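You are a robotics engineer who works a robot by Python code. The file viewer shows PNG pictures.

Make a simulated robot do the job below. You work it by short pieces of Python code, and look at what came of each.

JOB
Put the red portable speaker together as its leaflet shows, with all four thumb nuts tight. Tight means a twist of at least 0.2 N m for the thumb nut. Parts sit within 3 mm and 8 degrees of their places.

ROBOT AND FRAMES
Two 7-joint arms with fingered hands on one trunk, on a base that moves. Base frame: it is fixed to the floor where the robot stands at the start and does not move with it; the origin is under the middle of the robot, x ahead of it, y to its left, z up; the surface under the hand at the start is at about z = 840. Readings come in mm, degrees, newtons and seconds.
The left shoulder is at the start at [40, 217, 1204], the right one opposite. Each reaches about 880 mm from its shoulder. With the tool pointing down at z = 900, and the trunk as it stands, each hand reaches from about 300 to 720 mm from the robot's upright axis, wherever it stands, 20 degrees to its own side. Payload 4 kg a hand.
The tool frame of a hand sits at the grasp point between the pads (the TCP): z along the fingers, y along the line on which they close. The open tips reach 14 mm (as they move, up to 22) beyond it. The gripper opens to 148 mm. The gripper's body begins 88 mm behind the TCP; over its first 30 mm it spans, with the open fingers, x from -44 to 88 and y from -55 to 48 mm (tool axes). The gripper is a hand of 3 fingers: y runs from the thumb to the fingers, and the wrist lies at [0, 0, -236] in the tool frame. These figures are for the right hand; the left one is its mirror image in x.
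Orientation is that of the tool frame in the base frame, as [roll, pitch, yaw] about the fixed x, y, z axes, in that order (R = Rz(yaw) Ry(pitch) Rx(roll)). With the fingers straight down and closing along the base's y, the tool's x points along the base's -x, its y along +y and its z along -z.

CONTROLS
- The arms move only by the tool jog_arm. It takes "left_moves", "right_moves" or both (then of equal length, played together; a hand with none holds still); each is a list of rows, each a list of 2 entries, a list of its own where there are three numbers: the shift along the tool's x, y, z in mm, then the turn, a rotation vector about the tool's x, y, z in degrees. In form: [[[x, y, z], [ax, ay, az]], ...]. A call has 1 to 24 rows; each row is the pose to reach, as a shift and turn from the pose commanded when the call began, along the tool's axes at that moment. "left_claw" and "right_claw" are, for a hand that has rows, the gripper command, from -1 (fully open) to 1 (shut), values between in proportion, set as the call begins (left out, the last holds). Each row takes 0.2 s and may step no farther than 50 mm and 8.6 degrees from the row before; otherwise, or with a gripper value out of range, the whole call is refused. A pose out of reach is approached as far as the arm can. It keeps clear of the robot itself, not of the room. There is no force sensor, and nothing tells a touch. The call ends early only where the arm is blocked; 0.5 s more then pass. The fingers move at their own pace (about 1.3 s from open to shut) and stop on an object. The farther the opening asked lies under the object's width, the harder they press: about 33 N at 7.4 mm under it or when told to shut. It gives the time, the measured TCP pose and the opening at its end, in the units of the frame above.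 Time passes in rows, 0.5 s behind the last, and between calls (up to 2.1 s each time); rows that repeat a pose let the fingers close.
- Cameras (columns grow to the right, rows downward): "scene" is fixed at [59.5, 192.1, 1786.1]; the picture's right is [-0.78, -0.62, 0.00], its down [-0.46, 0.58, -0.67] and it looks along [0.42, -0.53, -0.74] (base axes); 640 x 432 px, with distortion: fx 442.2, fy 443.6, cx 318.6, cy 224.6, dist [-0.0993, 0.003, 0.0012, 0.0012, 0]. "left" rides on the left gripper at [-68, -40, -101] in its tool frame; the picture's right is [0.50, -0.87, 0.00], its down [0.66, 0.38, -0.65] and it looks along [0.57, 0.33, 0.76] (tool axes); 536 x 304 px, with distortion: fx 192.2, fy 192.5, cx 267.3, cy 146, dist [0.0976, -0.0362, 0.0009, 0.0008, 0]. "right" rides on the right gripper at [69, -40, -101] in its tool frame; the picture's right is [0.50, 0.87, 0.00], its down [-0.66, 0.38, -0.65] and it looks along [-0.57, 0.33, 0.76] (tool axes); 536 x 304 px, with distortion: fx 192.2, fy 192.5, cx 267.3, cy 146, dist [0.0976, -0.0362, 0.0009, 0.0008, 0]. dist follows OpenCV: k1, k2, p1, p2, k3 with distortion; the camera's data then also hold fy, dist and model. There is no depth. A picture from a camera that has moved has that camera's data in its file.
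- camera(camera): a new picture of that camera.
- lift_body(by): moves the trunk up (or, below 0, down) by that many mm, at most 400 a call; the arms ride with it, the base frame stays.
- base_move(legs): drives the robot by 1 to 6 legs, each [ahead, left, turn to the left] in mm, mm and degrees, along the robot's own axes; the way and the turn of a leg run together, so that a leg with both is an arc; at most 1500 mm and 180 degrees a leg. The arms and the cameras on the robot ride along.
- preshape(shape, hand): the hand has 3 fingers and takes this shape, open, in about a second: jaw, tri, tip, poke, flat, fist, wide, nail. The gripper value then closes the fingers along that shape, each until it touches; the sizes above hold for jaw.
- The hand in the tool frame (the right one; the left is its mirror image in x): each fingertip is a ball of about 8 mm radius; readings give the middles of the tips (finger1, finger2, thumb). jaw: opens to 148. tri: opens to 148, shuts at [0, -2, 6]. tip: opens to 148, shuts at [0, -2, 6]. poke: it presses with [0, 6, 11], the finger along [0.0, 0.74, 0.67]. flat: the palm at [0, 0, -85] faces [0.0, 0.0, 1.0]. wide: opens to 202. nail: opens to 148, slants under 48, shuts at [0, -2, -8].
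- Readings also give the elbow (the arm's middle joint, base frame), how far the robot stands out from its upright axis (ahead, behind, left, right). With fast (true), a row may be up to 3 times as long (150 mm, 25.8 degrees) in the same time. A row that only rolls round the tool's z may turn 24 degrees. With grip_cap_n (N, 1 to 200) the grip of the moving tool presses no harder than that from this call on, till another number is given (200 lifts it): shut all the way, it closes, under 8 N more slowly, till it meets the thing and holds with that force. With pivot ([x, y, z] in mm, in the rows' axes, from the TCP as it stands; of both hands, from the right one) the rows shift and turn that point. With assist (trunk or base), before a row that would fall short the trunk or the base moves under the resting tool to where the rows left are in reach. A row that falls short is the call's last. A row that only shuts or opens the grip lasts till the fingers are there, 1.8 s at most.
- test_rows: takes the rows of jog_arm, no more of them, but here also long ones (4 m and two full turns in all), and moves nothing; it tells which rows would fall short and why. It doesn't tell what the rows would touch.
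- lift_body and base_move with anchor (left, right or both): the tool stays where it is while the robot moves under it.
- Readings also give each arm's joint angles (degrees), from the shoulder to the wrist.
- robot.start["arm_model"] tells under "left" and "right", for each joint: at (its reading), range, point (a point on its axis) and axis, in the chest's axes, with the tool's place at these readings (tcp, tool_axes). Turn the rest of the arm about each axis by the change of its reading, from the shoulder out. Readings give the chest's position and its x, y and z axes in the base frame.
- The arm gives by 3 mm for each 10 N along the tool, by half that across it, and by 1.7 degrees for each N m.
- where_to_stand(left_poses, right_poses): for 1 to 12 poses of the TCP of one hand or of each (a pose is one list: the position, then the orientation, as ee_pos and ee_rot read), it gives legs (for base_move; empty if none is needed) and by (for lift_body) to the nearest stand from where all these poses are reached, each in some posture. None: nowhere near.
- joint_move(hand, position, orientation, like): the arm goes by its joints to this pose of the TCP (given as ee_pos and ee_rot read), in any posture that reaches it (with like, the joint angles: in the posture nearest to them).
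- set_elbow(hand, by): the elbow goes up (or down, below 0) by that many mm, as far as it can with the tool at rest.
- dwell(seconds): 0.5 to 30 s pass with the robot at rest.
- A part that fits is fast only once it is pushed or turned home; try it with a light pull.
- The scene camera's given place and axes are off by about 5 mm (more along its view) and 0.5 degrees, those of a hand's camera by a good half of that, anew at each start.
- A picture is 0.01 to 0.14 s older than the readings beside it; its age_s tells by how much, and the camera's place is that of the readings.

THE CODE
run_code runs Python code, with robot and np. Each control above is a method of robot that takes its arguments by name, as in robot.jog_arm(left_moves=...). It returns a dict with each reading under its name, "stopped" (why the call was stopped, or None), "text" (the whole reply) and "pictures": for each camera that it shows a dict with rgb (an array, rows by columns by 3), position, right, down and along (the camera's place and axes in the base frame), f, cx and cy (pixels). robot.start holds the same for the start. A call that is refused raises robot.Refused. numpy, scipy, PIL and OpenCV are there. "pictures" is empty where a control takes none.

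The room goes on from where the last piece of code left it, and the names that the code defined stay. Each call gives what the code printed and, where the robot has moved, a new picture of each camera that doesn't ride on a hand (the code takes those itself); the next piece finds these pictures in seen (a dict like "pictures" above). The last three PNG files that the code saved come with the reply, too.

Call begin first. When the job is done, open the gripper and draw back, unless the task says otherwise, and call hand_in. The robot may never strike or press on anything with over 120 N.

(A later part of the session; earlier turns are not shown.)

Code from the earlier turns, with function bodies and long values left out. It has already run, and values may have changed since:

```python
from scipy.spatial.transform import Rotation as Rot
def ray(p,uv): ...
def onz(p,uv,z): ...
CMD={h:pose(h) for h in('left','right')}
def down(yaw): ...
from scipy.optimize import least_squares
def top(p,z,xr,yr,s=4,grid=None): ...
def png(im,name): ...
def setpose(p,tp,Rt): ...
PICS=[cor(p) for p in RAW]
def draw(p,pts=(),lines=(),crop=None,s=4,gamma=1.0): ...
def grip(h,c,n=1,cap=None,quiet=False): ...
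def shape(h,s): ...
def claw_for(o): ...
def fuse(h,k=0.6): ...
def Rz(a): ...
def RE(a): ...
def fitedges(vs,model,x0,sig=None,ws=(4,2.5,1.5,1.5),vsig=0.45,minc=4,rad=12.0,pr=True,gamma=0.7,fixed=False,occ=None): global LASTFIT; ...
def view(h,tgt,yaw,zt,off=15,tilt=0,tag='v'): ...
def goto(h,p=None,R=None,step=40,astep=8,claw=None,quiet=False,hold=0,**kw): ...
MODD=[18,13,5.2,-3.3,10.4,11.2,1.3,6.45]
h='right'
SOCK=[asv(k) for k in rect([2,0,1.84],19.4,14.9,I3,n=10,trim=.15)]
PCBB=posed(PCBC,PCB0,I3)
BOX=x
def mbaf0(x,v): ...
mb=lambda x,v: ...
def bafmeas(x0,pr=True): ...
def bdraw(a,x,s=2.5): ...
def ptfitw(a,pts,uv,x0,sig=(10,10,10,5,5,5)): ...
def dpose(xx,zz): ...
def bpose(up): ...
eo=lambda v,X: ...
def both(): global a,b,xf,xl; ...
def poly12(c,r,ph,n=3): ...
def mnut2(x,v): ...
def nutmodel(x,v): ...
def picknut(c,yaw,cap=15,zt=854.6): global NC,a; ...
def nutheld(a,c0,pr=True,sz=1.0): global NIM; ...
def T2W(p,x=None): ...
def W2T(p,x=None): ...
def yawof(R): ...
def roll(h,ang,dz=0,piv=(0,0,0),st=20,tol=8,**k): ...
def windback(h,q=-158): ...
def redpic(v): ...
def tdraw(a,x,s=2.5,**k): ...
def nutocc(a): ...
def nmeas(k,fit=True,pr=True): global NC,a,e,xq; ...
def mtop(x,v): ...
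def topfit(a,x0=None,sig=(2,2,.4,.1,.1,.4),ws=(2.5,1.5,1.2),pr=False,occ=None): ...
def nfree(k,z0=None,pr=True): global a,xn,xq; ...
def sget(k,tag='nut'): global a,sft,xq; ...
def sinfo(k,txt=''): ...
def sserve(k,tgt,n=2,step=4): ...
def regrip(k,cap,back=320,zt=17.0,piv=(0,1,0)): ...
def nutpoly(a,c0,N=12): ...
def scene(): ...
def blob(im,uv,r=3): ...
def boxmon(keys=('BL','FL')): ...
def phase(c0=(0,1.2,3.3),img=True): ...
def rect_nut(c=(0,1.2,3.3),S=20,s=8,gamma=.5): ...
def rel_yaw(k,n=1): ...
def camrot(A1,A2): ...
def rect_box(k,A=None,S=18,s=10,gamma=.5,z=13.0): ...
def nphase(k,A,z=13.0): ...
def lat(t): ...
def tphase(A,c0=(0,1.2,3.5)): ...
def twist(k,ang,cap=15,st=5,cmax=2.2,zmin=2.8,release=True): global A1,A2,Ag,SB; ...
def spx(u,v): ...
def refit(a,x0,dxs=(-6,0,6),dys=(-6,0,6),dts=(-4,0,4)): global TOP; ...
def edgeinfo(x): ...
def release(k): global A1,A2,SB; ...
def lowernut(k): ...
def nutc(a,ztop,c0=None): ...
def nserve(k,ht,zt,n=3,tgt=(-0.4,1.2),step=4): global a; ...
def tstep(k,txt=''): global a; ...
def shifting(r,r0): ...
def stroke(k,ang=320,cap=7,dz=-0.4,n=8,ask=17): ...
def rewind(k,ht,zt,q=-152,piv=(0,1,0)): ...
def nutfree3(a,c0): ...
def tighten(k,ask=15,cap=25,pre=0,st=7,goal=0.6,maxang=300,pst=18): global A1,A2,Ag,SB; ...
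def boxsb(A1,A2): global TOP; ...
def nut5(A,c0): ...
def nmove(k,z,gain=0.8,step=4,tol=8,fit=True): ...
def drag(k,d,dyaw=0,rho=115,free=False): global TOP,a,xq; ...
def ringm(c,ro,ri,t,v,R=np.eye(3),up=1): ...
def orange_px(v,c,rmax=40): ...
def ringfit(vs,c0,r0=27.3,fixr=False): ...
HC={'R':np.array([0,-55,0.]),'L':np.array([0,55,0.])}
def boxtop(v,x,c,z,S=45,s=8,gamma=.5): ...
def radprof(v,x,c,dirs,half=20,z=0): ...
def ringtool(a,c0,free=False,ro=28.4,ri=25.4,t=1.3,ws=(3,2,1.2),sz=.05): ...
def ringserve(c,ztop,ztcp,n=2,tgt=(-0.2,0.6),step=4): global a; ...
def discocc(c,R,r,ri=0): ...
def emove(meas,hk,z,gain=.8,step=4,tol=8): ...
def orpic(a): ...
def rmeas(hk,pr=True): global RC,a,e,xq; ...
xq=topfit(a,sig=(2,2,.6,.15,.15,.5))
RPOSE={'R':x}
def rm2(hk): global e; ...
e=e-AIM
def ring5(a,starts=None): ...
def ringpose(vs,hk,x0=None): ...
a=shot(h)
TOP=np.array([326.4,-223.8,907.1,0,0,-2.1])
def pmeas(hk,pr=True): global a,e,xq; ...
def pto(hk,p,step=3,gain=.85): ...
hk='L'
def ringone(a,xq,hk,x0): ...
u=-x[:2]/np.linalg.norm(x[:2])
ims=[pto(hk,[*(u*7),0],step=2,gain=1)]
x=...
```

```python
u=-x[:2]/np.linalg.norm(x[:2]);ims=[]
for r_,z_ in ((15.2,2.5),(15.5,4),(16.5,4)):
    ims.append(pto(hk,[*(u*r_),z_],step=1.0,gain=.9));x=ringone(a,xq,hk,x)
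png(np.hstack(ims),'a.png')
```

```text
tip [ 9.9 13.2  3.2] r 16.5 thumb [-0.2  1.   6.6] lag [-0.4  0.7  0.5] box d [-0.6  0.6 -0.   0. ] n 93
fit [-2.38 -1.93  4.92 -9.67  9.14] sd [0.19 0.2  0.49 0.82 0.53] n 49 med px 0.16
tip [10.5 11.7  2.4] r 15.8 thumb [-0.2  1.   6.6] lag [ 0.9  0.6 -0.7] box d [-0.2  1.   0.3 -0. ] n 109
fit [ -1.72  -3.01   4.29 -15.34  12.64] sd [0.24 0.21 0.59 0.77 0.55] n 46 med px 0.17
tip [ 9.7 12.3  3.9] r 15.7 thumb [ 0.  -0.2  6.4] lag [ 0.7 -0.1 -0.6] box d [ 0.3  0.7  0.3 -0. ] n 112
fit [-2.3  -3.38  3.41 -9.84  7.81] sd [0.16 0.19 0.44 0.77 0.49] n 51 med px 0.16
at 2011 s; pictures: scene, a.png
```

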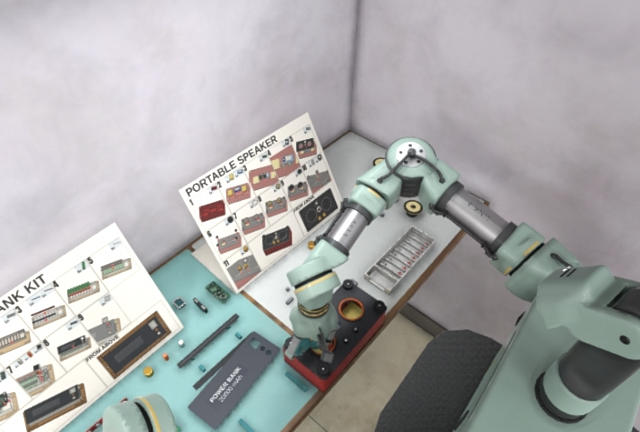

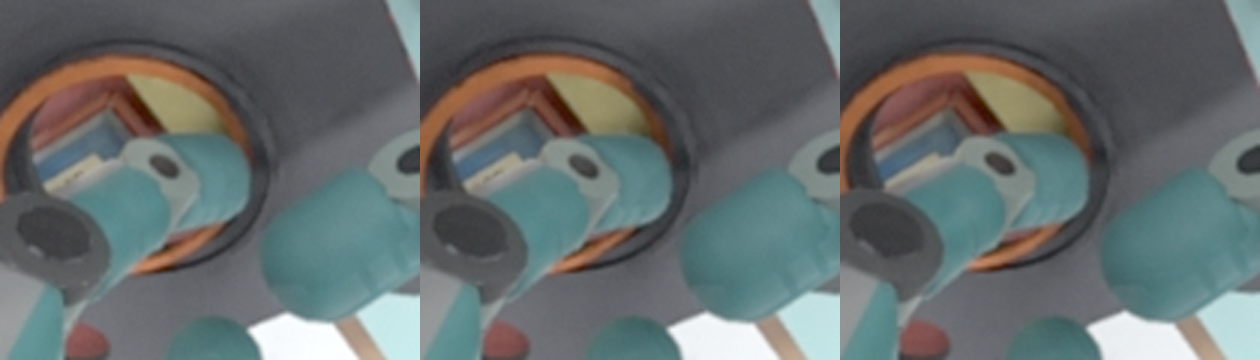

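```python
ims=[pto(hk,[*(u*8),5],step=2,gain=1)];x=ringone(a,xq,hk,x)
pto(hk,[0,0,26],step=5,gain=1);x=ringone(a,xq,hk,x)
u=-x[:2]/np.linalg.norm(x[:2]);P=x[:2]-u*26.9;print(u,P)
pto(hk,[*P,26],step=6,gain=1);ims.append(pto(hk,[*P,20],step=3));x=ringone(a,xq,hk,x)
for z_ in (17,15):
    ims.append(pto(hk,[*P,z_],step=1.5,gain=.9));x=ringone(a,xq,hk,x)
png(np.hstack([draw(A,crop=(208,75,358,215),s=3,gamma=.6) for A in PICS[-3:]]),'a.png')
```

```text
tip [5. 7. 6.] r 8.6 thumb [ 0.  -0.2  6.4] lag [-0.   0.5 -0.1] box d [-0.4  0.4 -0.2 -0.1] n 111
fit [-2.53 -2.85  3.71 -5.8   6.19] sd [0.22 0.16 0.51 0.41 0.5 ] n 62 med px 0.19
tip [-1.  -0.3 25.9] r 1.1 thumb [ 0.  -0.2  6.4] lag [-0.2  0.2 -0.8] box d [ 0.6  0.3 -0.4  0. ] n 90
fit [-3.27 -2.98  4.15 -4.24  6.48] sd [0.22 0.13 0.64 0.87 0.51] n 56 med px 0.16
[0.7 0.7] [-23.1 -21.1]
tip [-22.  -20.2  25. ] r 29.8 thumb [ 0.  -0.2  6.4] lag [ 0.3  1.  -0.9] box d [-0.1  0.5 -0.1  0.2] n 99
tip [-23.2 -21.5  22.3] r 31.6 thumb [ 0.  -0.2  6.4] lag [-0.1  0.2  0.4] box d [-0.3  0.1 -0.2  0.1] n 94
fit [-3.   -2.79  4.   -5.63  7.37] sd [0.4  0.07 0.53 0.41 0.77] n 44 med px 0.13
tip [-23.2 -21.3  17. ] r 31.5 thumb [ 0.  -0.2  6.4] lag [-0.4  0.6 -0.2] box d [-0.5  0.6 -0.2  0.2] n 100
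fit [-2.5  -2.57  4.16 -4.61  4.33] sd [0.4  0.09 0.48 0.47 0.91] n 42 med px 0.11
tip [-23.3 -19.9  15.2] r 30.7 thumb [ 0.  -0.2  6.4] lag [ 0.1  1.5 -0.6] box d [ 0.2  0.3 -0.5  0.1] n 82
fit [-2.76 -0.81  5.85 -0.02 -0.62] sd [0.39 0.1  0.48 0.62 1.39] n 43 med px 0.14
at 2018 s; pictures: scene, a.png
```

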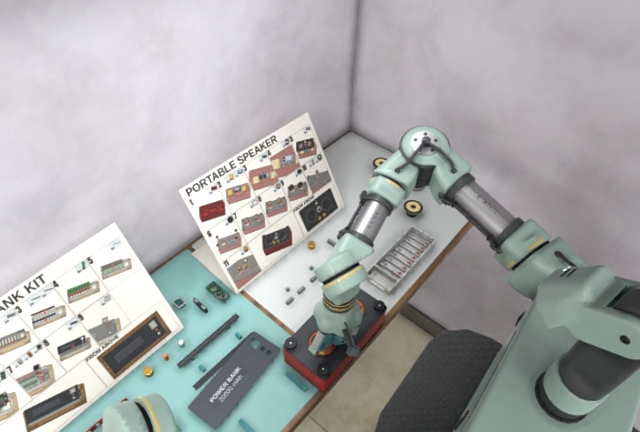

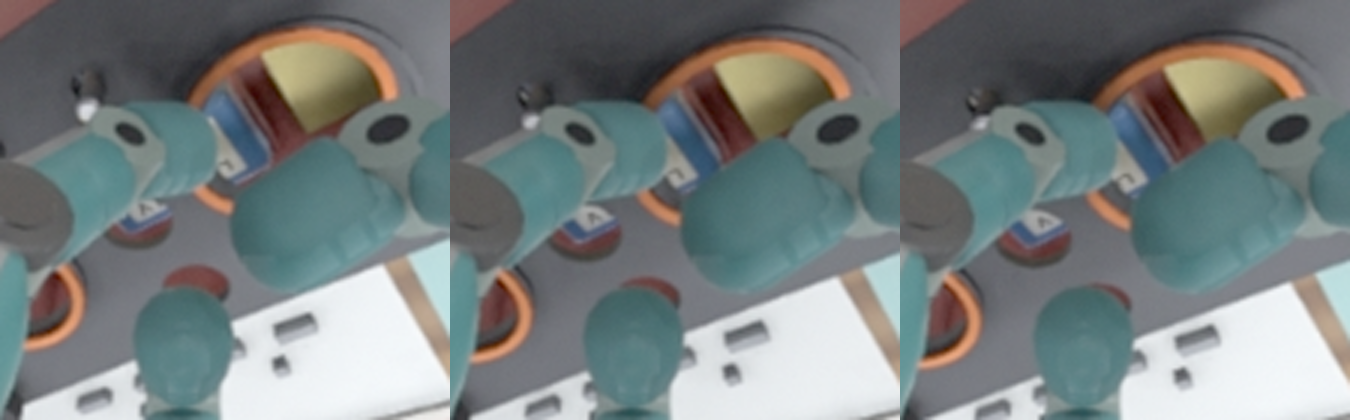

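```python
ims=[]
goto(h,CMD[h][0]+[0,0,-0.8],quiet=True);pmeas(hk);x=ringone(a,xq,hk,x)
for i in range(3):
    d=-x[:2];n_=np.linalg.norm(d)
    if n_<0.5 or x[2]<3: break
    d=d/n_*min(n_+.2,1.8)
    goto(h,CMD[h][0]+Rz(TOP[5])@np.r_[d,0],step=1,quiet=True);pmeas(hk);x=ringone(a,xq,hk,x)
png(np.hstack([draw(A,crop=(208,75,358,215),s=3,gamma=.6) for A in PICS[-3:]]),'a.png')
```

```text
tip [-23.3 -21.1  13.9] r 31.4 thumb [ 0.  -0.2  6.4] lag [-0.6  0.7 -1.1] box d [-0.5  0.7 -0.6  0.2] n 97
fit [-2.85 -2.56  5.54  0.89 -1.2 ] sd [0.39 0.13 0.53 0.8  1.42] n 40 med px 0.11
tip [-22.3 -20.2  14.6] r 30.1 thumb [ 0.  -0.2  6.4] lag [ 0.3 -0.1  0.2] box d [ 0.7  0.2 -0.1  0.2] n 95
fit [-2.97 -2.52  5.03 -1.04  1.46] sd [0.42 0.09 0.49 0.5  1.04] n 41 med px 0.13
tip [-20.8 -18.9  14.7] r 28.1 thumb [ 0.  -0.2  6.4] lag [-0.2 -0.6  0. ] box d [ 0.  -0.5 -0.4  0.1] n 87
fit [-2.57 -2.41  4.59 -2.24  2.31] sd [0.4  0.1  0.49 0.62 1.13] n 44 med px 0.13
tip [-19.1 -17.5  14.4] r 25.9 thumb [ 0.  -0.2  6.4] lag [-0.6  0.5 -1.1] box d [-0.7  0.5 -1.1  0. ] n 79
fit [-2.85 -2.43  4.34 -3.17  4.43] sd [0.4  0.09 0.5  0.47 0.89] n 44 med px 0.14
at 2022 s; pictures: scene, a.png
```

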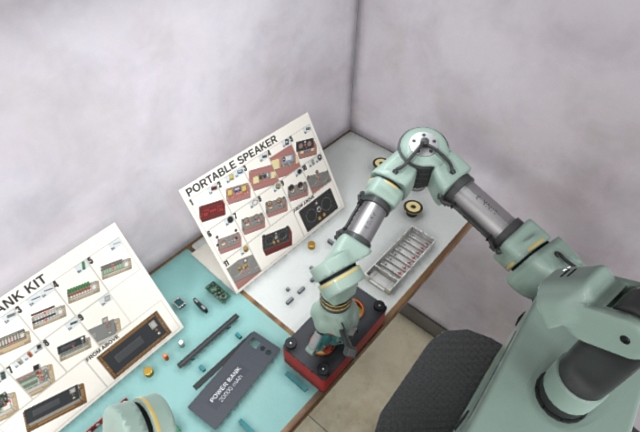

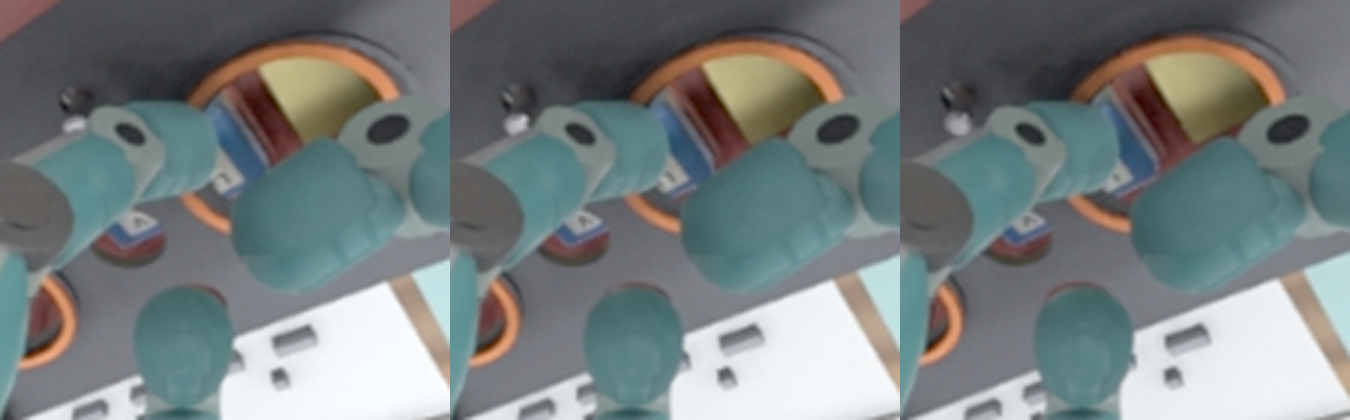

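```python
pto(hk,[e[0],e[1],27],step=3,gain=1)
goto(h,None,down(80),quiet=True);pmeas(hk);x=ringone(a,xq,hk,x)
u=np.array([2.8,2.6]);u/=np.linalg.norm(u)
pto(hk,[*(-u*39.5),25],step=4,gain=1);pto(hk,[*(-u*39.5),18],step=3);x=ringone(a,xq,hk,x)
for r_,z_ in ((39.5,14),(39.5,11.5),(39.3,10.5),(38.3,10.5)):
    pto(hk,[*(-u*r_),z_],step=1.2,gain=.9);x=ringone(a,xq,hk,x)
png(np.hstack([draw(A,crop=(208,55,358,195),s=3,gamma=.6) for A in PICS[-3:]]),'a.png')
```

```text
tip [-19.2 -16.9  26.9] r 25.5 thumb [ 0.  -0.2  6.4] lag [-0.3 -0.1  0. ] box d [-0.4 -0.8  0.1  0.1] n 93
tip [-19.7 -16.6  26.8] r 25.8 thumb [ 0.  -0.2  6.4] lag [-0.6  1.7 -0.6] box d [-0.2  0.7 -0.4 -0. ] n 69
fit [-3.   -1.71  4.84 -2.58  6.15] sd [0.13 0.13 0.4  0.38 0.46] n 74 med px 0.14
tip [-28.5 -27.5  24.7] r 39.6 thumb [ 0.  -0.2  6.4] lag [-0.9  0.7 -0.1] box d [-1.1  0.3  0.2 -0.1] n 73
tip [-29.1 -26.7  18.5] r 39.6 thumb [ 0.  -0.2  6.4] lag [-0.9  1.1 -0.7] box d [-0.9  0.4  0.3 -0.2] n 76
fit [-2.84 -2.42  3.89 -2.63  5.63] sd [0.12 0.09 0.25 0.39 0.35] n 72 med px 0.10
tip [-28.9 -27.9  15. ] r 40.2 thumb [ 0.  -0.2  6.4] lag [-0.5  0.  -0.3] box d [-0.5  0.2  0.3 -0.3] n 74
fit [-2.66 -2.53  3.75 -2.51  5.73] sd [0.12 0.08 0.25 0.39 0.34] n 69 med px 0.13
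tip [-28.3 -26.8  11.4] r 39.0 thumb [ 0.  -0.2  6.4] lag [ 0.   0.7 -1.1] box d [-0.6  0.8 -0.1 -0.2] n 67
fit [-2.86 -2.45  4.05 -2.62  5.59] sd [0.13 0.09 0.26 0.43 0.37] n 62 med px 0.11
tip [-29.1 -26.4  11.1] r 39.3 thumb [ 0.  -0.2  6.4] lag [-0.2  0.8 -0.2] box d [-0.6  0.5  0.2 -0.4] n 77
fit [-2.6  -2.54  3.51 -2.82  5.38] sd [0.13 0.09 0.26 0.43 0.38] n 63 med px 0.09
tip [-29.  -26.   10.2] r 38.9 thumb [ 0.  -0.2  6.4] lag [-1.4  1.  -1.3] box d [-0.8  0.6 -0.5 -0.2] n 67
fit [-2.6  -2.36  3.69 -2.37  5.43] sd [0.14 0.09 0.27 0.46 0.4 ] n 59 med px 0.11
at 2030 s; pictures: scene, a.png
```

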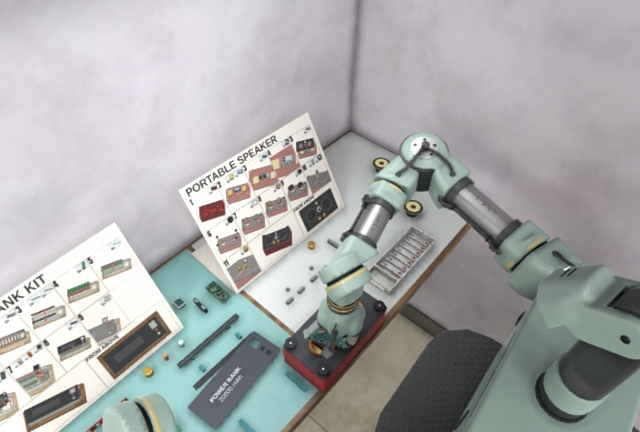

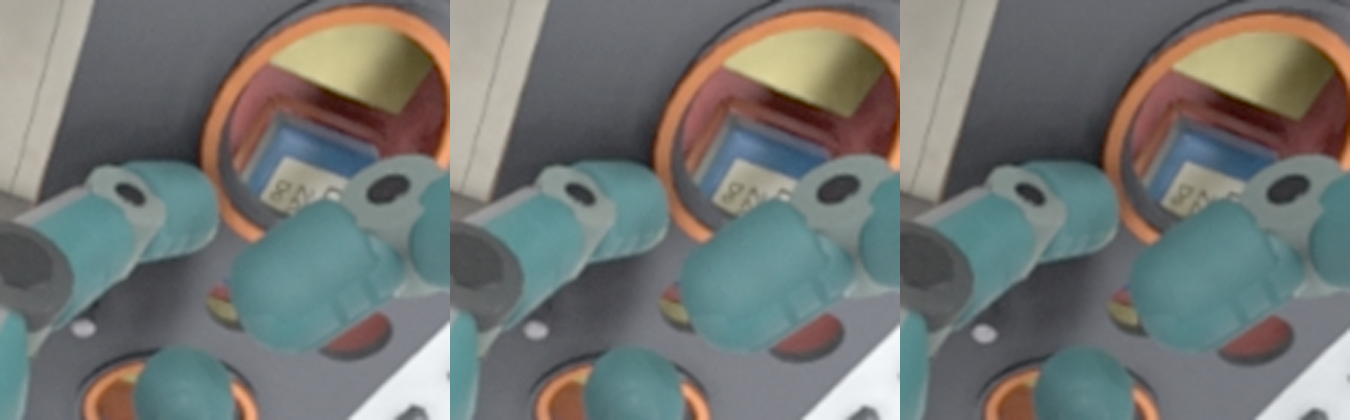

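```python
for r_,z_ in ((37.8,10.6),(36.8,10.8),(35.8,11.2)):
    pto(hk,[*(-u*r_),z_],step=1.2,gain=.9);x=ringone(a,xq,hk,x)
    if np.hypot(*x[:2])<0.9: break
png(np.hstack([draw(A,crop=(208,55,358,195),s=3,gamma=.6) for A in PICS[-3:]]),'a.png')
```

```text
tip [-28.3 -26.3  11. ] r 38.6 thumb [ 0.  -0.2  6.4] lag [-1.6  0.7 -0. ] box d [-0.6  0.9  0.3 -0.1] n 78
fit [-2.87 -2.14  4.16 -1.75  5.34] sd [0.13 0.09 0.27 0.44 0.37] n 62 med px 0.13
tip [-26.3 -24.9  11.2] r 36.2 thumb [ 0.  -0.2  6.4] lag [-0.7  0.9 -0.2] box d [-0.5  0.9 -0.3 -0.2] n 70
fit [-2.52 -1.88  4.05 -2.1   4.66] sd [0.14 0.09 0.28 0.43 0.4 ] n 62 med px 0.15
tip [-26.4 -24.7  11.5] r 36.2 thumb [ 0.  -0.2  6.4] lag [-0.7  0.5 -0.2] box d [-0.2  0.8 -0.6  0. ] n 70
fit [-2.55 -1.83  4.38 -2.1   4.35] sd [0.13 0.1  0.28 0.43 0.4 ] n 61 med px 0.14
at 2032 s; pictures: scene, a.png
```

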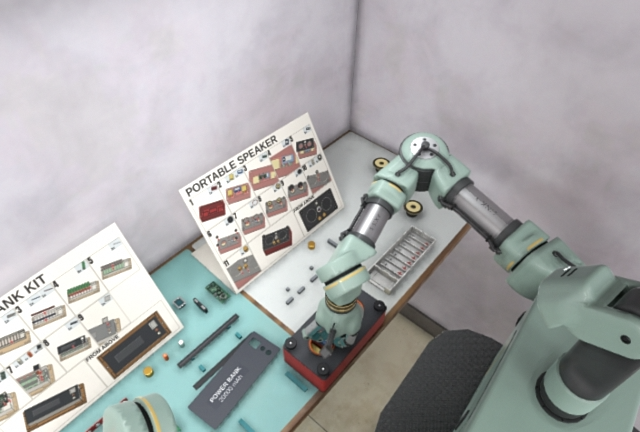

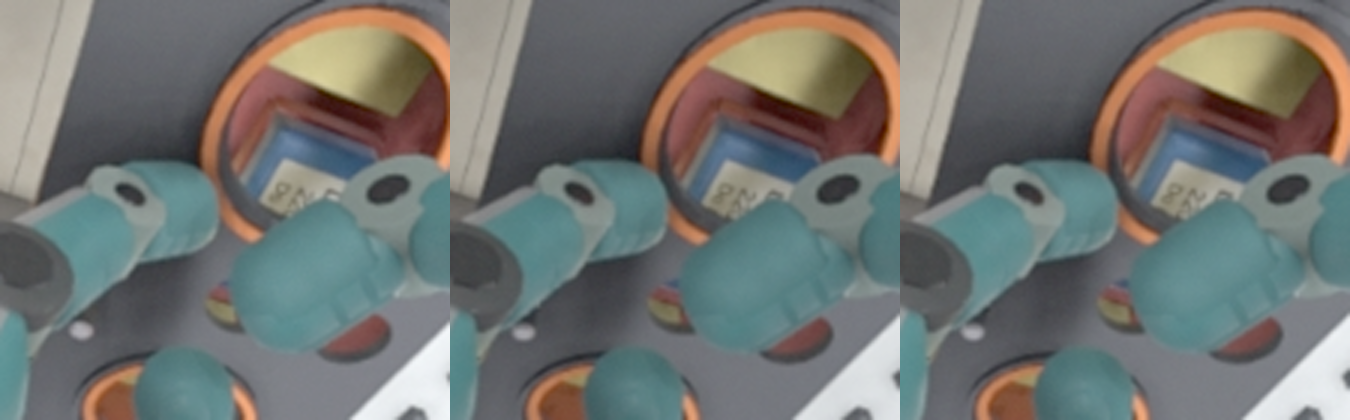

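```python
for r_,z_ in ((34.8,11.4),(33.8,11.8)):
    pto(hk,[*(-u*r_),z_],step=1.2,gain=1);x=ringone(a,xq,hk,x)
    if np.hypot(*x[:2])<0.9: break
pto(hk,[*(-u*38),14],step=2,gain=1);x=ringone(a,xq,hk,x)
pto(hk,[*(-u*36),27],step=4,gain=1);pto(hk,[0,0,27],step=8,gain=1);x=ringone(a,xq,hk,x)
png(np.hstack([draw(A,crop=(208,55,358,195),s=3,gamma=.6) for A in PICS[-4:]]),'a.png')
```

```text
tip [-26.7 -22.2  13.1] r 34.7 thumb [ 0.8 -0.2  8.2] lag [-2.3  1.2  1.2] box d [-0.5  0.  -0.8  0.1] n 63
fit [-2.62  0.16  5.15 -1.85  4.86] sd [0.14 0.1  0.29 0.44 0.42] n 60 med px 0.16
tip [-24.5 -24.8   9.9] r 34.9 thumb [ 0.3 -0.1  6.1] lag [-1.5  0.3  0.3] box d [-0.2  0.7  0.1 -0.3] n 83
fit [-1.62 -0.73  5.06  1.23  0.32] sd [0.12 0.09 0.26 0.43 0.44] n 59 med px 0.13
tip [-27.2 -24.8  13.9] r 36.8 thumb [ 0.3 -0.1  6.1] lag [-0.9  0.6 -0.2] box d [-0.2  0.  -0.2 -0.2] n 60
fit [-1.01  1.34  4.31  1.97  3.71] sd [0.11 0.08 0.24 0.36 0.33] n 73 med px 0.14
tip [-26.3 -25.5  25.3] r 36.6 thumb [ 0.3 -0.1  6.1] lag [ 0.6 -0.4 -0.7] box d [ 1.2  0.1  0.9 -0.2] n 77
tip [ 0.1  0.1 28.1] r 0.2 thumb [ 0.3 -0.1  6.1] lag [-0.4 -0.2 -0.9] box d [ 0.2  0.3 -0.4  0.1] n 66
fit [-1.    1.13  4.15  1.72  2.97] sd [0.11 0.18 0.52 0.79 0.66] n 60 med px 0.19
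at 2037 s; pictures: scene, a.png
```

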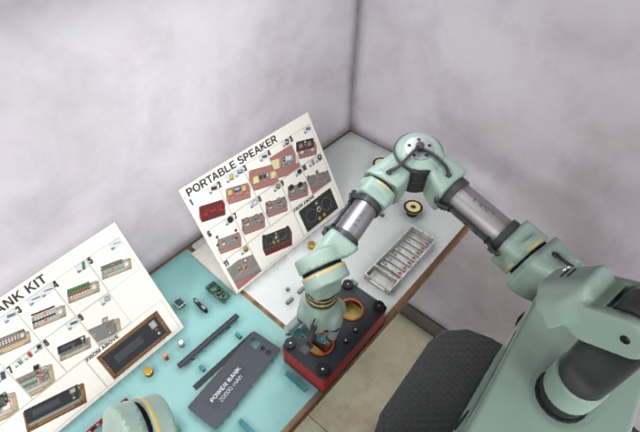

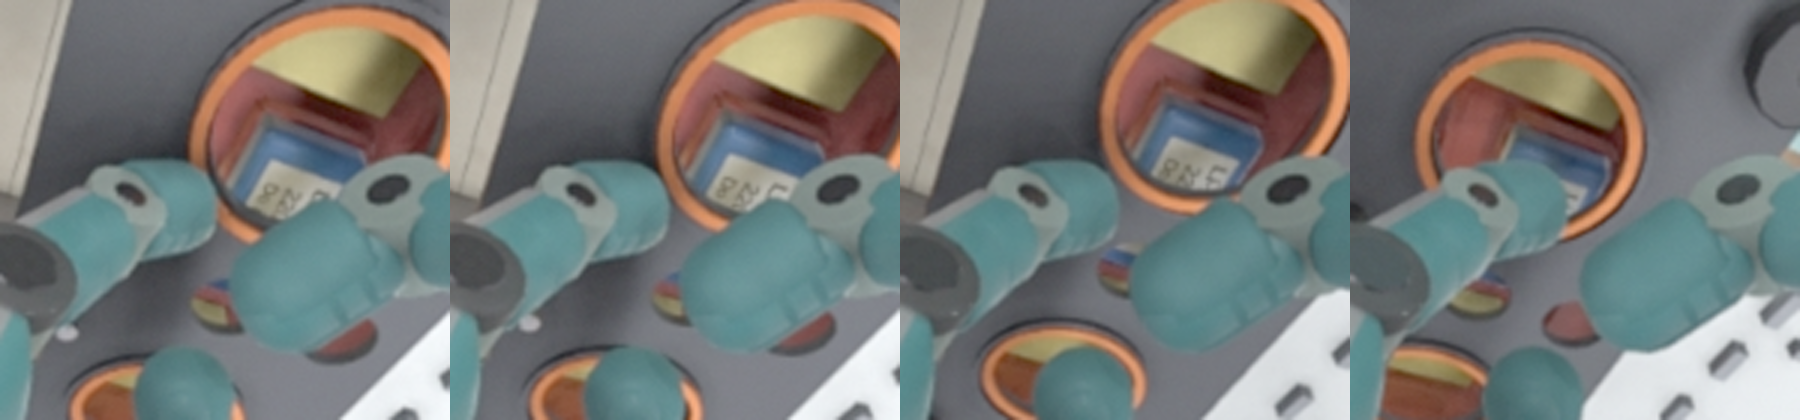

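```python
def innerpush(hk,x,z=1.5,rs=(14.5,16,17,17.8,18.6)):
    hi=np.array([-x[4],x[3]]);hi/=np.linalg.norm(hi);u=-(x[:2]/np.linalg.norm(x[:2])+hi);u/=np.linalg.norm(u);print('push toward',np.degrees(np.arctan2(u[1],u[0])).round())
    pto(hk,[*(u*8),z+6],step=5,gain=1);pto(hk,[*(u*11),z],step=3,gain=1)
    for r_ in rs:
        pto(hk,[*(u*r_),z],step=1.2,gain=.95);x=ringone(a,xq,hk,x)
        if np.hypot(x[3],x[4])<1.5 and x[2]<3: break
    pto(hk,[*(u*12),z+1],step=2,gain=1);x=ringone(a,xq,hk,x);pto(hk,[*(u*6),28],step=6,gain=1);x=ringone(a,xq,hk,x)
    return x
x=innerpush(hk,x)
png(np.hstack([draw(A,crop=(198,55,348,195),s=3,gamma=.6) for A in PICS[-4:]]),'a.png')
```

```text
push toward -39.0
tip [ 5.3 -3.5  7.9] r 6.3 thumb [ 0.3 -0.1  6.1] lag [-0.8  0.5 -0.5] box d [ 0.7 -0.7 -0.3  0.1] n 68
tip [ 9.3 -7.2  2. ] r 11.8 thumb [ 0.3 -0.1  6.1] lag [-0.2  1.  -0.5] box d [ 0.5  0.1 -0.6  0.1] n 72
tip [10.3 -9.   1.1] r 13.7 thumb [ 0.3 -0.1  6.1] lag [-1.   1.4 -0.6] box d [ 0.4  0.5 -0.4 -0. ] n 76
fit [-0.92  0.82  4.28  1.04  3.65] sd [0.05 0.11 0.27 0.38 0.44] n 65 med px 0.19
tip [ 12.1 -11.4   1.4] r 16.6 thumb [ 0.3 -0.1  6.1] lag [-2.  -0.4 -0.4] box d [-0.2 -0.1 -0.2  0.2] n 97
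fit [-0.85  0.52  3.49  1.95  3.54] sd [0.05 0.12 0.3  0.81 0.48] n 59 med px 0.17
tip [ 13.3 -10.6   1.5] r 17.0 thumb [ 0.3 -0.1  6.1] lag [-0.6 -0.1 -0.8] box d [ 0.9  0.1 -0.5 -0. ] n 70
fit [-0.73  0.35  3.85  1.06  3.37] sd [0.05 0.11 0.31 0.85 0.49] n 58 med px 0.15
tip [ 13.3 -11.7   0.8] r 17.7 thumb [ 0.3 -0.1  6.1] lag [-1.4  0.3 -1.6] box d [ 0.6  0.9 -0.8 -0. ] n 76
fit [-0.37 -0.08  1.92  1.67  0.28] sd [0.05 0.12 0.24 0.71 0.4 ] n 59 med px 0.17
tip [ 14.3 -10.7   1.9] r 17.9 thumb [ 0.3 -0.1  6.1] lag [-1.5  0.4  0.2] box d [0.5 0.  0.6 0.1] n 100
fit [-0.1   0.02  2.35  1.26  0.1 ] sd [0.05 0.11 0.23 0.71 0.4 ] n 58 med px 0.15
tip [10.9 -8.6  1.7] r 13.9 thumb [ 0.3 -0.1  6.1] lag [-0.1 -0.3 -0.3] box d [ 0.3  0.4  0.9 -0. ] n 92
fit [-0.13  0.51  2.68  0.75  0.51] sd [0.06 0.11 0.26 0.43 0.47] n 65 med px 0.14
tip [ 4.4 -2.8 28.4] r 5.2 thumb [ 0.3 -0.1  6.1] lag [ 0.2  0.2 -1.1] box d [ 0.8 -0.  -0.5 -0. ] n 65
fit [-0.13  0.67  2.82  1.14  0.44] sd [0.08 0.15 0.41 0.93 0.64] n 61 med px 0.20
at 2045 s; pictures: scene, a.png
```

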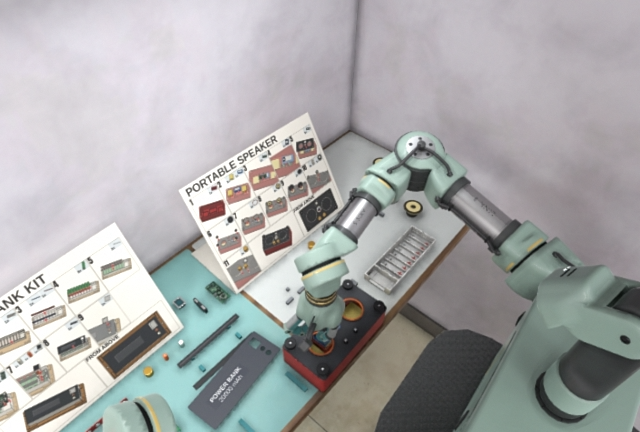

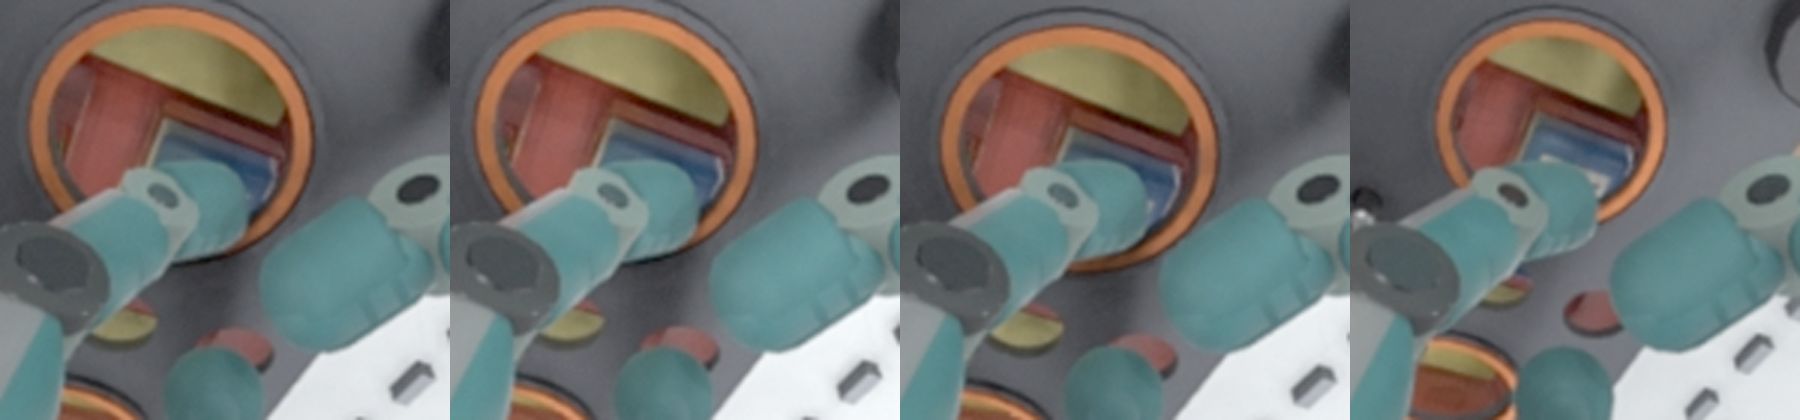

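```python
hk='R';x=RPOSE['R'].copy()
goto(h,CMD[h][0]+[0,0,15],quiet=True);goto(h,T2W(HC[hk]+[0,0,45],TOP),down(-70),quiet=True,step=20);fuse(h,.7);goto(h,T2W(HC[hk]+[0,0,32],TOP),quiet=True,step=10)
pmeas(hk);x=ringone(a,xq,hk,x);x=RPOSE['R'].copy()
x=innerpush(hk,x)
png(np.hstack([draw(A,crop=(198,55,348,195),s=3,gamma=.6) for A in PICS[-4:]]),'a.png')
```

```text
tip [-1.2  0.4 25.2] r 1.3 thumb [ 0.3 -0.1  6.1] lag [-0.9  1.4 -0.1] box d [ 0.6  0.7  0.3 -0.3] n 121
fit [ 0.43  0.52  2.38  1.7  -3.37] sd [0.18 0.13 0.54 0.89 0.52] n 59 med px 0.17
push toward -157.0
tip [-6.7 -3.6  7.9] r 7.6 thumb [ 0.3 -0.1  6.1] lag [-0.2  0.4  1.1] box d [ 0.7  0.4  1.  -0.3] n 93
tip [-11.   -3.7   1.6] r 11.6 thumb [ 0.3 -0.1  6.1] lag [-1.3  1.5  0.5] box d [ 0.5  0.8  0.5 -0.4] n 87
tip [-11.9  -5.6   1.5] r 13.1 thumb [ 0.3 -0.1  6.1] lag [0.  0.5 1.2] box d [ 0.5 -0.2  1.2 -0.3] n 98
fit [ 0.98  0.7   3.19  2.   -3.1 ] sd [0.11 0.12 0.3  0.46 0.41] n 64 med px 0.14
tip [-15.4  -6.    1.4] r 16.6 thumb [ 0.3 -0.1  6.1] lag [-0.6  0.2  0.2] box d [ 0.7 -0.9  0.4 -0.3] n 100
fit [ 1.1   0.62  3.41  1.58 -2.81] sd [0.09 0.13 0.29 0.66 0.44] n 56 med px 0.17
tip [-15.3  -7.2   1.3] r 16.9 thumb [ 0.3 -0.1  6.1] lag [-0.9  0.5  0.8] box d [ 0.1 -0.2  1.1 -0.3] n 101
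fit [ 0.82  0.36  3.2   0.42 -2.56] sd [0.09 0.12 0.28 0.63 0.44] n 56 med px 0.15
tip [-16.5  -7.    2.4] r 17.9 thumb [ 0.3 -0.1  6.1] lag [-0.8  0.6  0.8] box d [ 0.4 -0.2  0.3 -0.3] n 111
fit [ 0.3  -0.11  2.2  -1.27 -0.27] sd [0.09 0.12 0.29 0.69 0.46] n 52 med px 0.31
tip [-10.8  -5.1   1.8] r 11.9 thumb [ 0.3 -0.1  6.1] lag [-1.   0.5  1.2] box d [ 0.1  0.1  1.2 -0.4] n 104
fit [ 0.09 -0.09  1.67 -0.81 -0.62] sd [0.12 0.11 0.32 0.47 0.46] n 69 med px 0.29
tip [-6.3 -2.7 28.4] r 6.9 thumb [ 0.3 -0.1  6.1] lag [-1.7  0.4  1.4] box d [ 0.1  0.2  1.  -0.3] n 115
fit [-0.02 -0.19  1.35 -2.1  -1.62] sd [0.14 0.12 0.47 1.14 0.59] n 58 med px 0.24
at 2058 s; pictures: scene, a.png
```

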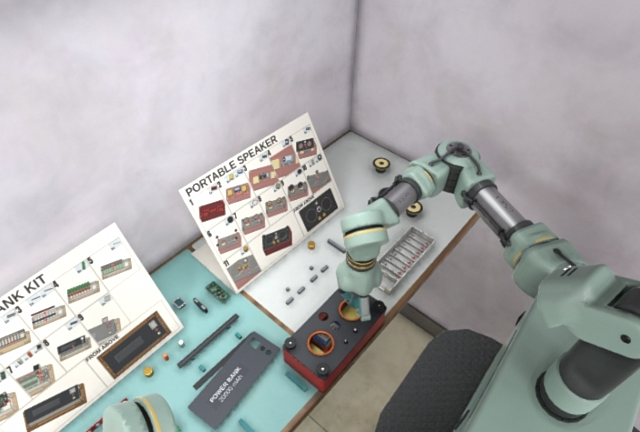

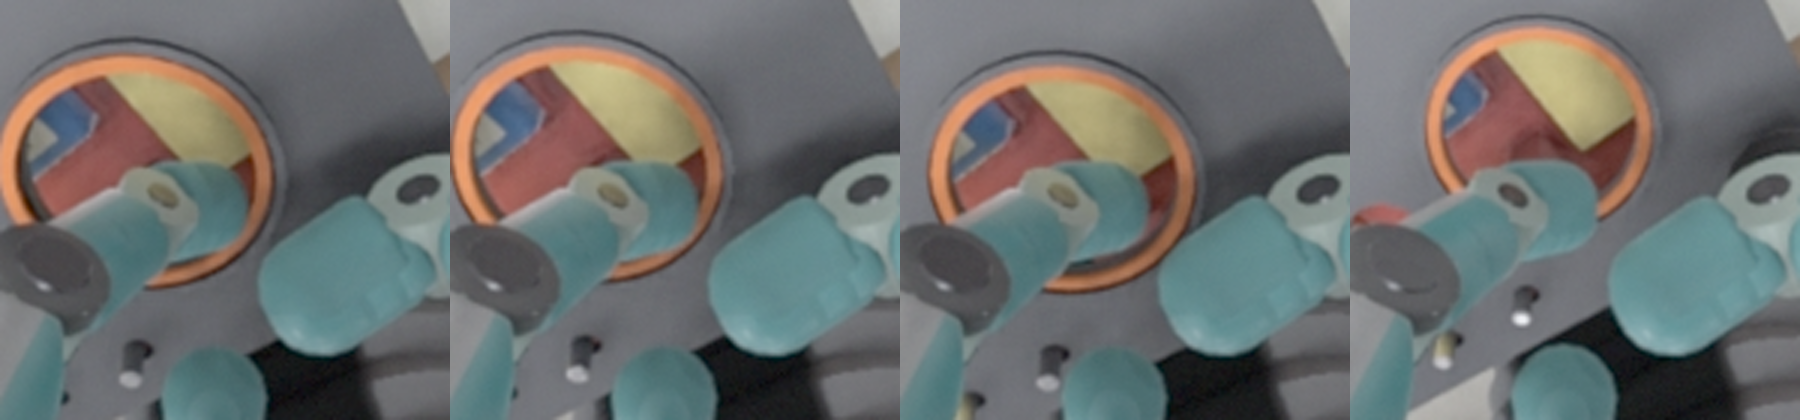

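```python
goto(h,CMD[h][0]+[0,0,70],quiet=True);shape(h,'jaw');grip(h,claw_for(90),n=3,cap=8,quiet=True)
ims=[]
for hk,yws in (('R',(-150,-62,58)),('L',(118,-2,-122))):
    V=[view(h,T2W(HC[hk],TOP),yw,947,off=10,tag='ringchk') for yw in yws]
    x,xs=ringpose(V,hk);RPOSE[hk]=x;print(np.mean(xs,0).round(1))
    ims.append(np.hstack([boxtop(v,x_,HC[hk],1.3,S=38,s=6) for v,x_ in zip(V,xs)]))
png(np.vstack(ims),'a.png')
```

```text
1202 [ 291. -335. 1050.] [  82.   33.  -77.  120. -136.  125.  103.]
1203 [ 378. -312. 1050.] [  92.   35.  -91.  124. -124.  108.   26.]
1204 [ 325. -213. 1050.] [ 104.   36. -106.  122. -112.   92.  -91.]
fit [ 0.09 -0.08  1.72 -0.78 -0.62] sd [0.03 0.03 0.06 0.17 0.2 ] n 288 med px 0.19
[ 327.  -223.3  907.7    0.     0.2   -2.4]
1205 [ 272. -134. 1048.] [ 106.   16. -108.  110. -106.   86. -143.]
1206 [ 385. -137. 1049.] [  96.   18.  -96.  114. -118.  101.  -24.]
1207 [ 326. -234. 1048.] [  84.   15.  -81.  110. -136.  123.   84.]
fit [-0.02 -0.28  2.22 -0.23  0.72] sd [0.03 0.04 0.07 0.22 0.19] n 272 med px 0.25
[ 326.4 -223.7  907.    -0.     0.1   -2.3]
at 2080 s; pictures: scene, a.png
```

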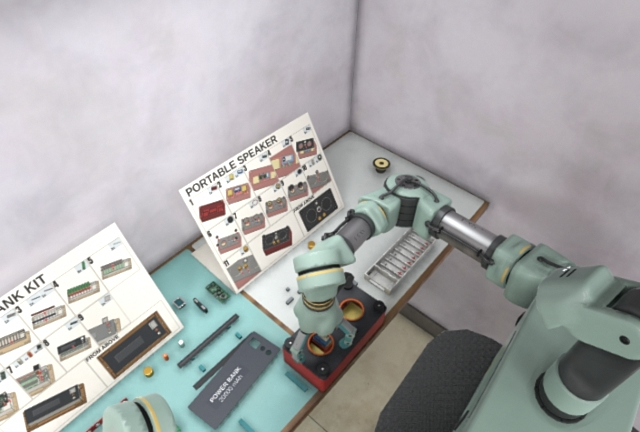

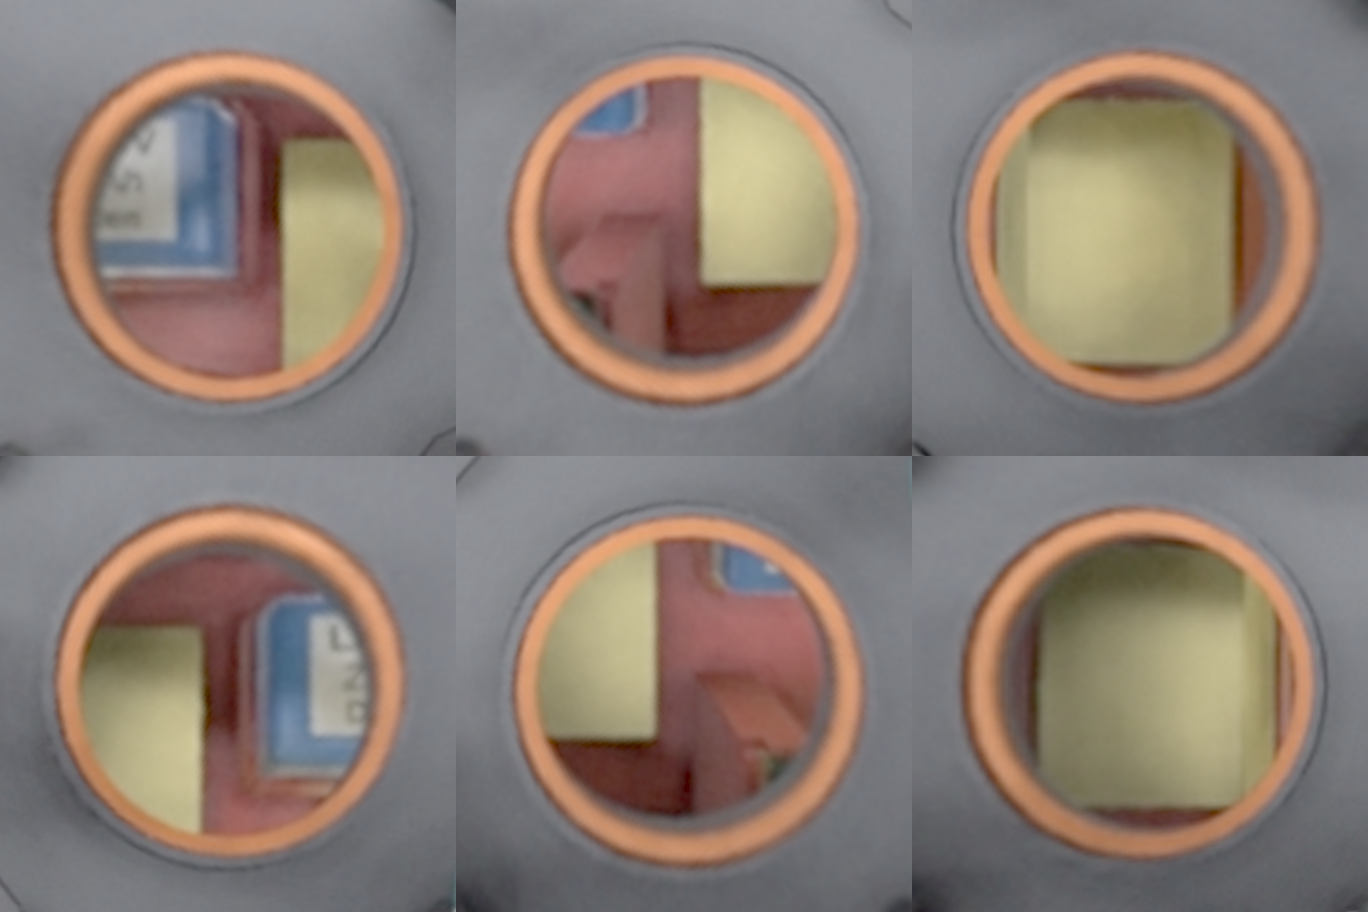

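```python
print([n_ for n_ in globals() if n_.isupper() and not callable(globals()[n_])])
ids=[A['id'] for A in PICS if A['tag'] in('mod2','poke','mod3','box6')];print(ids)
for i in range(400,425): print(PICS[i]['id'],PICS[i]['tag'],PICS[i].get('tp',np.zeros(3)).round(0),end=' | ')
```

```text
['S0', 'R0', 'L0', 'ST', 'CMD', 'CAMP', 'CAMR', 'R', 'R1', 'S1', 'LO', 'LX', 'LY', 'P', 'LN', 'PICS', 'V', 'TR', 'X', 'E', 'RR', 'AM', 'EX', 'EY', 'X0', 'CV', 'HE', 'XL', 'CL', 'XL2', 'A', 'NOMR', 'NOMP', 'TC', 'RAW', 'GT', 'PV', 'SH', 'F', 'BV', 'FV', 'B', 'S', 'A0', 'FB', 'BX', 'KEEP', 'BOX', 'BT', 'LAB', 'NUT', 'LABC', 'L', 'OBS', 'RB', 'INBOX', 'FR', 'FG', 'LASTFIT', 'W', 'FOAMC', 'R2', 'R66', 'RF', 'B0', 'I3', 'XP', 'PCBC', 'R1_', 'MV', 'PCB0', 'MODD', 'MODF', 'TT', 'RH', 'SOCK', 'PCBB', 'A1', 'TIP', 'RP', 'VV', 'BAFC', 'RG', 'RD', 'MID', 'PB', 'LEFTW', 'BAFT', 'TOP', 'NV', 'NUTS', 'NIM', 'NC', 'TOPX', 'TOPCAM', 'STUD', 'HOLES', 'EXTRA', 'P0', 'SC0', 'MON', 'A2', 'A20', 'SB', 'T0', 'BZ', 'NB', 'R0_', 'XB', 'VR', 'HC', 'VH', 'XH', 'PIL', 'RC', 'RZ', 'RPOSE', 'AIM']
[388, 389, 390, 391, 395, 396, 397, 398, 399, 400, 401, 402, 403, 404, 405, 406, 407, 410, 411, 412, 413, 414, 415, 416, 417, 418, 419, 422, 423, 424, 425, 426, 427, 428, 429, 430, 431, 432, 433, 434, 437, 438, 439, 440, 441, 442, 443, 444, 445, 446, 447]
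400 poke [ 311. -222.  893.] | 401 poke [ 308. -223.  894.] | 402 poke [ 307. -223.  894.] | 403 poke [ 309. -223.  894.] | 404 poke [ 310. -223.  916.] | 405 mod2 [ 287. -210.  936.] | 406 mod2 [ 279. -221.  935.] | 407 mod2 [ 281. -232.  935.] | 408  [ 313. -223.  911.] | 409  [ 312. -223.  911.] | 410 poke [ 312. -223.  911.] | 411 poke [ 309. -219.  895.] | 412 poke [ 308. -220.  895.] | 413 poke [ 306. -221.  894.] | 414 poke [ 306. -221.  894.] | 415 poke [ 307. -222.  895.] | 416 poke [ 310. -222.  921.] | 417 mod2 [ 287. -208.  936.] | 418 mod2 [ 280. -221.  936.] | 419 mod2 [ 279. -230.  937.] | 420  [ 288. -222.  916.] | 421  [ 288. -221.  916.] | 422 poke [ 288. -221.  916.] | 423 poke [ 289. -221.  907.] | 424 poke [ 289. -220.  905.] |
at 2080 s; pictures: none, as the robot has not moved
```

```python
print(SOCK,MODD,PCBB,BOX)
print([(A['id'],A['tag'],A['tp'].round(0).tolist()) for A in PICS[430:452] if A['tag']=='mod2'])
A=[A for A in PICS if A['tag']=='mod2'][-1];png(draw(A,s=2),'a.png')
png(top(A,885,(260,390),(-290,-160),s=6,grid=10),'b.png')
```

```text
[Valley([[-4.8, -7.5,  1.8],
        [-3.3, -7.5,  1.8],
        [-1.8, -7.5,  1.8],
        [-0.3, -7.5,  1.8],
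        [ 1.2, -7.5,  1.8],
        [ 2.8, -7.5,  1.8],
        [ 4.3, -7.5,  1.8],
        [ 5.8, -7.5,  1.8],
        [ 7.3, -7.5,  1.8],
        [ 8.8, -7.5,  1.8]]), Valley([[11.7, -5.2,  1.8],
        [11.7, -4.1,  1.8],
        [11.7, -2.9,  1.8],
        [11.7, -1.7,  1.8],
        [11.7, -0.6,  1.8],
        [11.7,  0.6,  1.8],
        [11.7,  1.7,  1.8],
        [11.7,  2.9,  1.8],
        [11.7,  4.1,  1.8],
        [11.7,  5.2,  1.8]]), Valley([[ 8.8,  7.5,  1.8],
        [ 7.3,  7.5,  1.8],
        [ 5.8,  7.5,  1.8],
        [ 4.3,  7.5,  1.8],
        [ 2.8,  7.5,  1.8],
        [ 1.2,  7.5,  1.8],
        [-0.3,  7.5,  1.8],
        [-1.8,  7.5,  1.8],
        [-3.3,  7.5,  1.8],
        [-4.8,  7.5,  1.8]]), Valley([[-7.7,  5.2,  1.8],
        [-7.7,  4.1,  1.8],
        [-7.7,  2.9,  1.8],
        [-7.7,  1.7,  1.8],
        [-7.7,  0.6,  1.8],
        [-7.7, -0.6,  1.8],
        [-7.7, -1.7,  1.8],
        [-7.7, -2.9,  1.8],
        [-7.7, -4.1,  1.8],
        [-7.7, -5.2,  1.8]])] [18, 13, 5.2, -3.3, 10.4, 11.2, 1.3, 6.45] [array([[-51.8, -32. , -21.4],
       [-49.9, -32. , -21.4],
       [-47.9, -32. , -21.4],
       [-46. , -32. , -21.4],
       [-44. , -32. , -21.4],
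       [-42.1, -32. , -21.4],
       [-40.2, -32. , -21.4],
       [-38.2, -32. , -21.4],
       [-36.3, -32. , -21.4],
       [-34.4, -32. , -21.4],
       [-32.4, -32. , -21.4],
       [-30.5, -32. , -21.4],
       [-28.5, -32. , -21.4],
       [-26.6, -32. , -21.4]]), array([[-24.2, -26.9, -21.4],
       [-24.2, -22.7, -21.4],
       [-24.2, -18.6, -21.4],
       [-24.2, -14.5, -21.4],
       [-24.2, -10.3, -21.4],
       [-24.2,  -6.2, -21.4],
       [-24.2,  -2.1, -21.4],
       [-24.2,   2.1, -21.4],
       [-24.2,   6.2, -21.4],
       [-24.2,  10.3, -21.4],
       [-24.2,  14.5, -21.4],
       [-24.2,  18.6, -21.4],
       [-24.2,  22.7, -21.4],
       [-24.2,  26.9, -21.4]]), array([[-26.6,  32. , -21.4],
       [-28.5,  32. , -21.4],
       [-30.5,  32. , -21.4],
       [-32.4,  32. , -21.4],
       [-34.4,  32. , -21.4],
       [-36.3,  32. , -21.4],
       [-38.2,  32. , -21.4],
       [-40.2,  32. , -21.4],
       [-42.1,  32. , -21.4],
       [-44. ,  32. , -21.4],
       [-46. ,  32. , -21.4],
       [-47.9,  32. , -21.4],
       [-49.9,  32. , -21.4],
       [-51.8,  32. , -21.4]]), array([[-54.2,  26.9, -21.4],
       [-54.2,  22.7, -21.4],
       [-54.2,  18.6, -21.4],
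       [-54.2,  14.5, -21.4],
       [-54.2,  10.3, -21.4],
       [-54.2,   6.2, -21.4],
       [-54.2,   2.1, -21.4],
       [-54.2,  -2.1, -21.4],
       [-54.2,  -6.2, -21.4],
       [-54.2, -10.3, -21.4],
       [-54.2, -14.5, -21.4],
       [-54.2, -18.6, -21.4],
       [-54.2, -22.7, -21.4],
       [-54.2, -26.9, -21.4]]), array([[-37.3,  17. ,  15.1],
       [-37.5,  17.9,  15.1],
       [-37.9,  18.7,  15.1],
       [-38.5,  19.4,  15.1],
       [-39.3,  19.8,  15.1],
       [-40.3,  19.9,  15.1],
       [-41.2,  19.8,  15.1],
       [-42. ,  19.4,  15.1],
       [-42.6,  18.7,  15.1],
       [-43.1,  17.9,  15.1],
       [-43.2,  17. ,  15.1],
       [-43.1,  16.1,  15.1],
       [-42.6,  15.3,  15.1],
       [-42. ,  14.6,  15.1],
       [-41.2,  14.2,  15.1],
       [-40.3,  14.1,  15.1],
       [-39.3,  14.2,  15.1],
       [-38.5,  14.6,  15.1],
       [-37.9,  15.3,  15.1],
       [-37.5,  16.1,  15.1],
       [-37.3,  17. ,  15.1]]), array([[-37.3, -17. ,  15.1],
       [-37.5, -16.1,  15.1],
       [-37.9, -15.3,  15.1],
       [-38.5, -14.6,  15.1],
       [-39.3, -14.2,  15.1],
       [-40.3, -14.1,  15.1],
       [-41.2, -14.2,  15.1],
       [-42. , -14.6,  15.1],
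       [-42.6, -15.3,  15.1],
       [-43.1, -16.1,  15.1],
       [-43.2, -17. ,  15.1],
       [-43.1, -17.9,  15.1],
       [-42.6, -18.7,  15.1],
       [-42. , -19.4,  15.1],
       [-41.2, -19.8,  15.1],
       [-40.3, -19.9,  15.1],
       [-39.3, -19.8,  15.1],
       [-38.5, -19.4,  15.1],
       [-37.9, -18.7,  15.1],
       [-37.5, -17.9,  15.1],
       [-37.3, -17. ,  15.1]])] [ 324.  -223.3  901.7    0.     0.    -2.1  112.2  222.6  120.5  230.7]
[(432, 'mod2', [288.0, -209.0, 936.0]), (433, 'mod2', [280.0, -221.0, 935.0]), (434, 'mod2', [279.0, -230.0, 936.0]), (445, 'mod2', [289.0, -210.0, 935.0]), (446, 'mod2', [280.0, -221.0, 935.0]), (447, 'mod2', [280.0, -232.0, 935.0])]
at 2080 s; pictures: a.png, b.png
```

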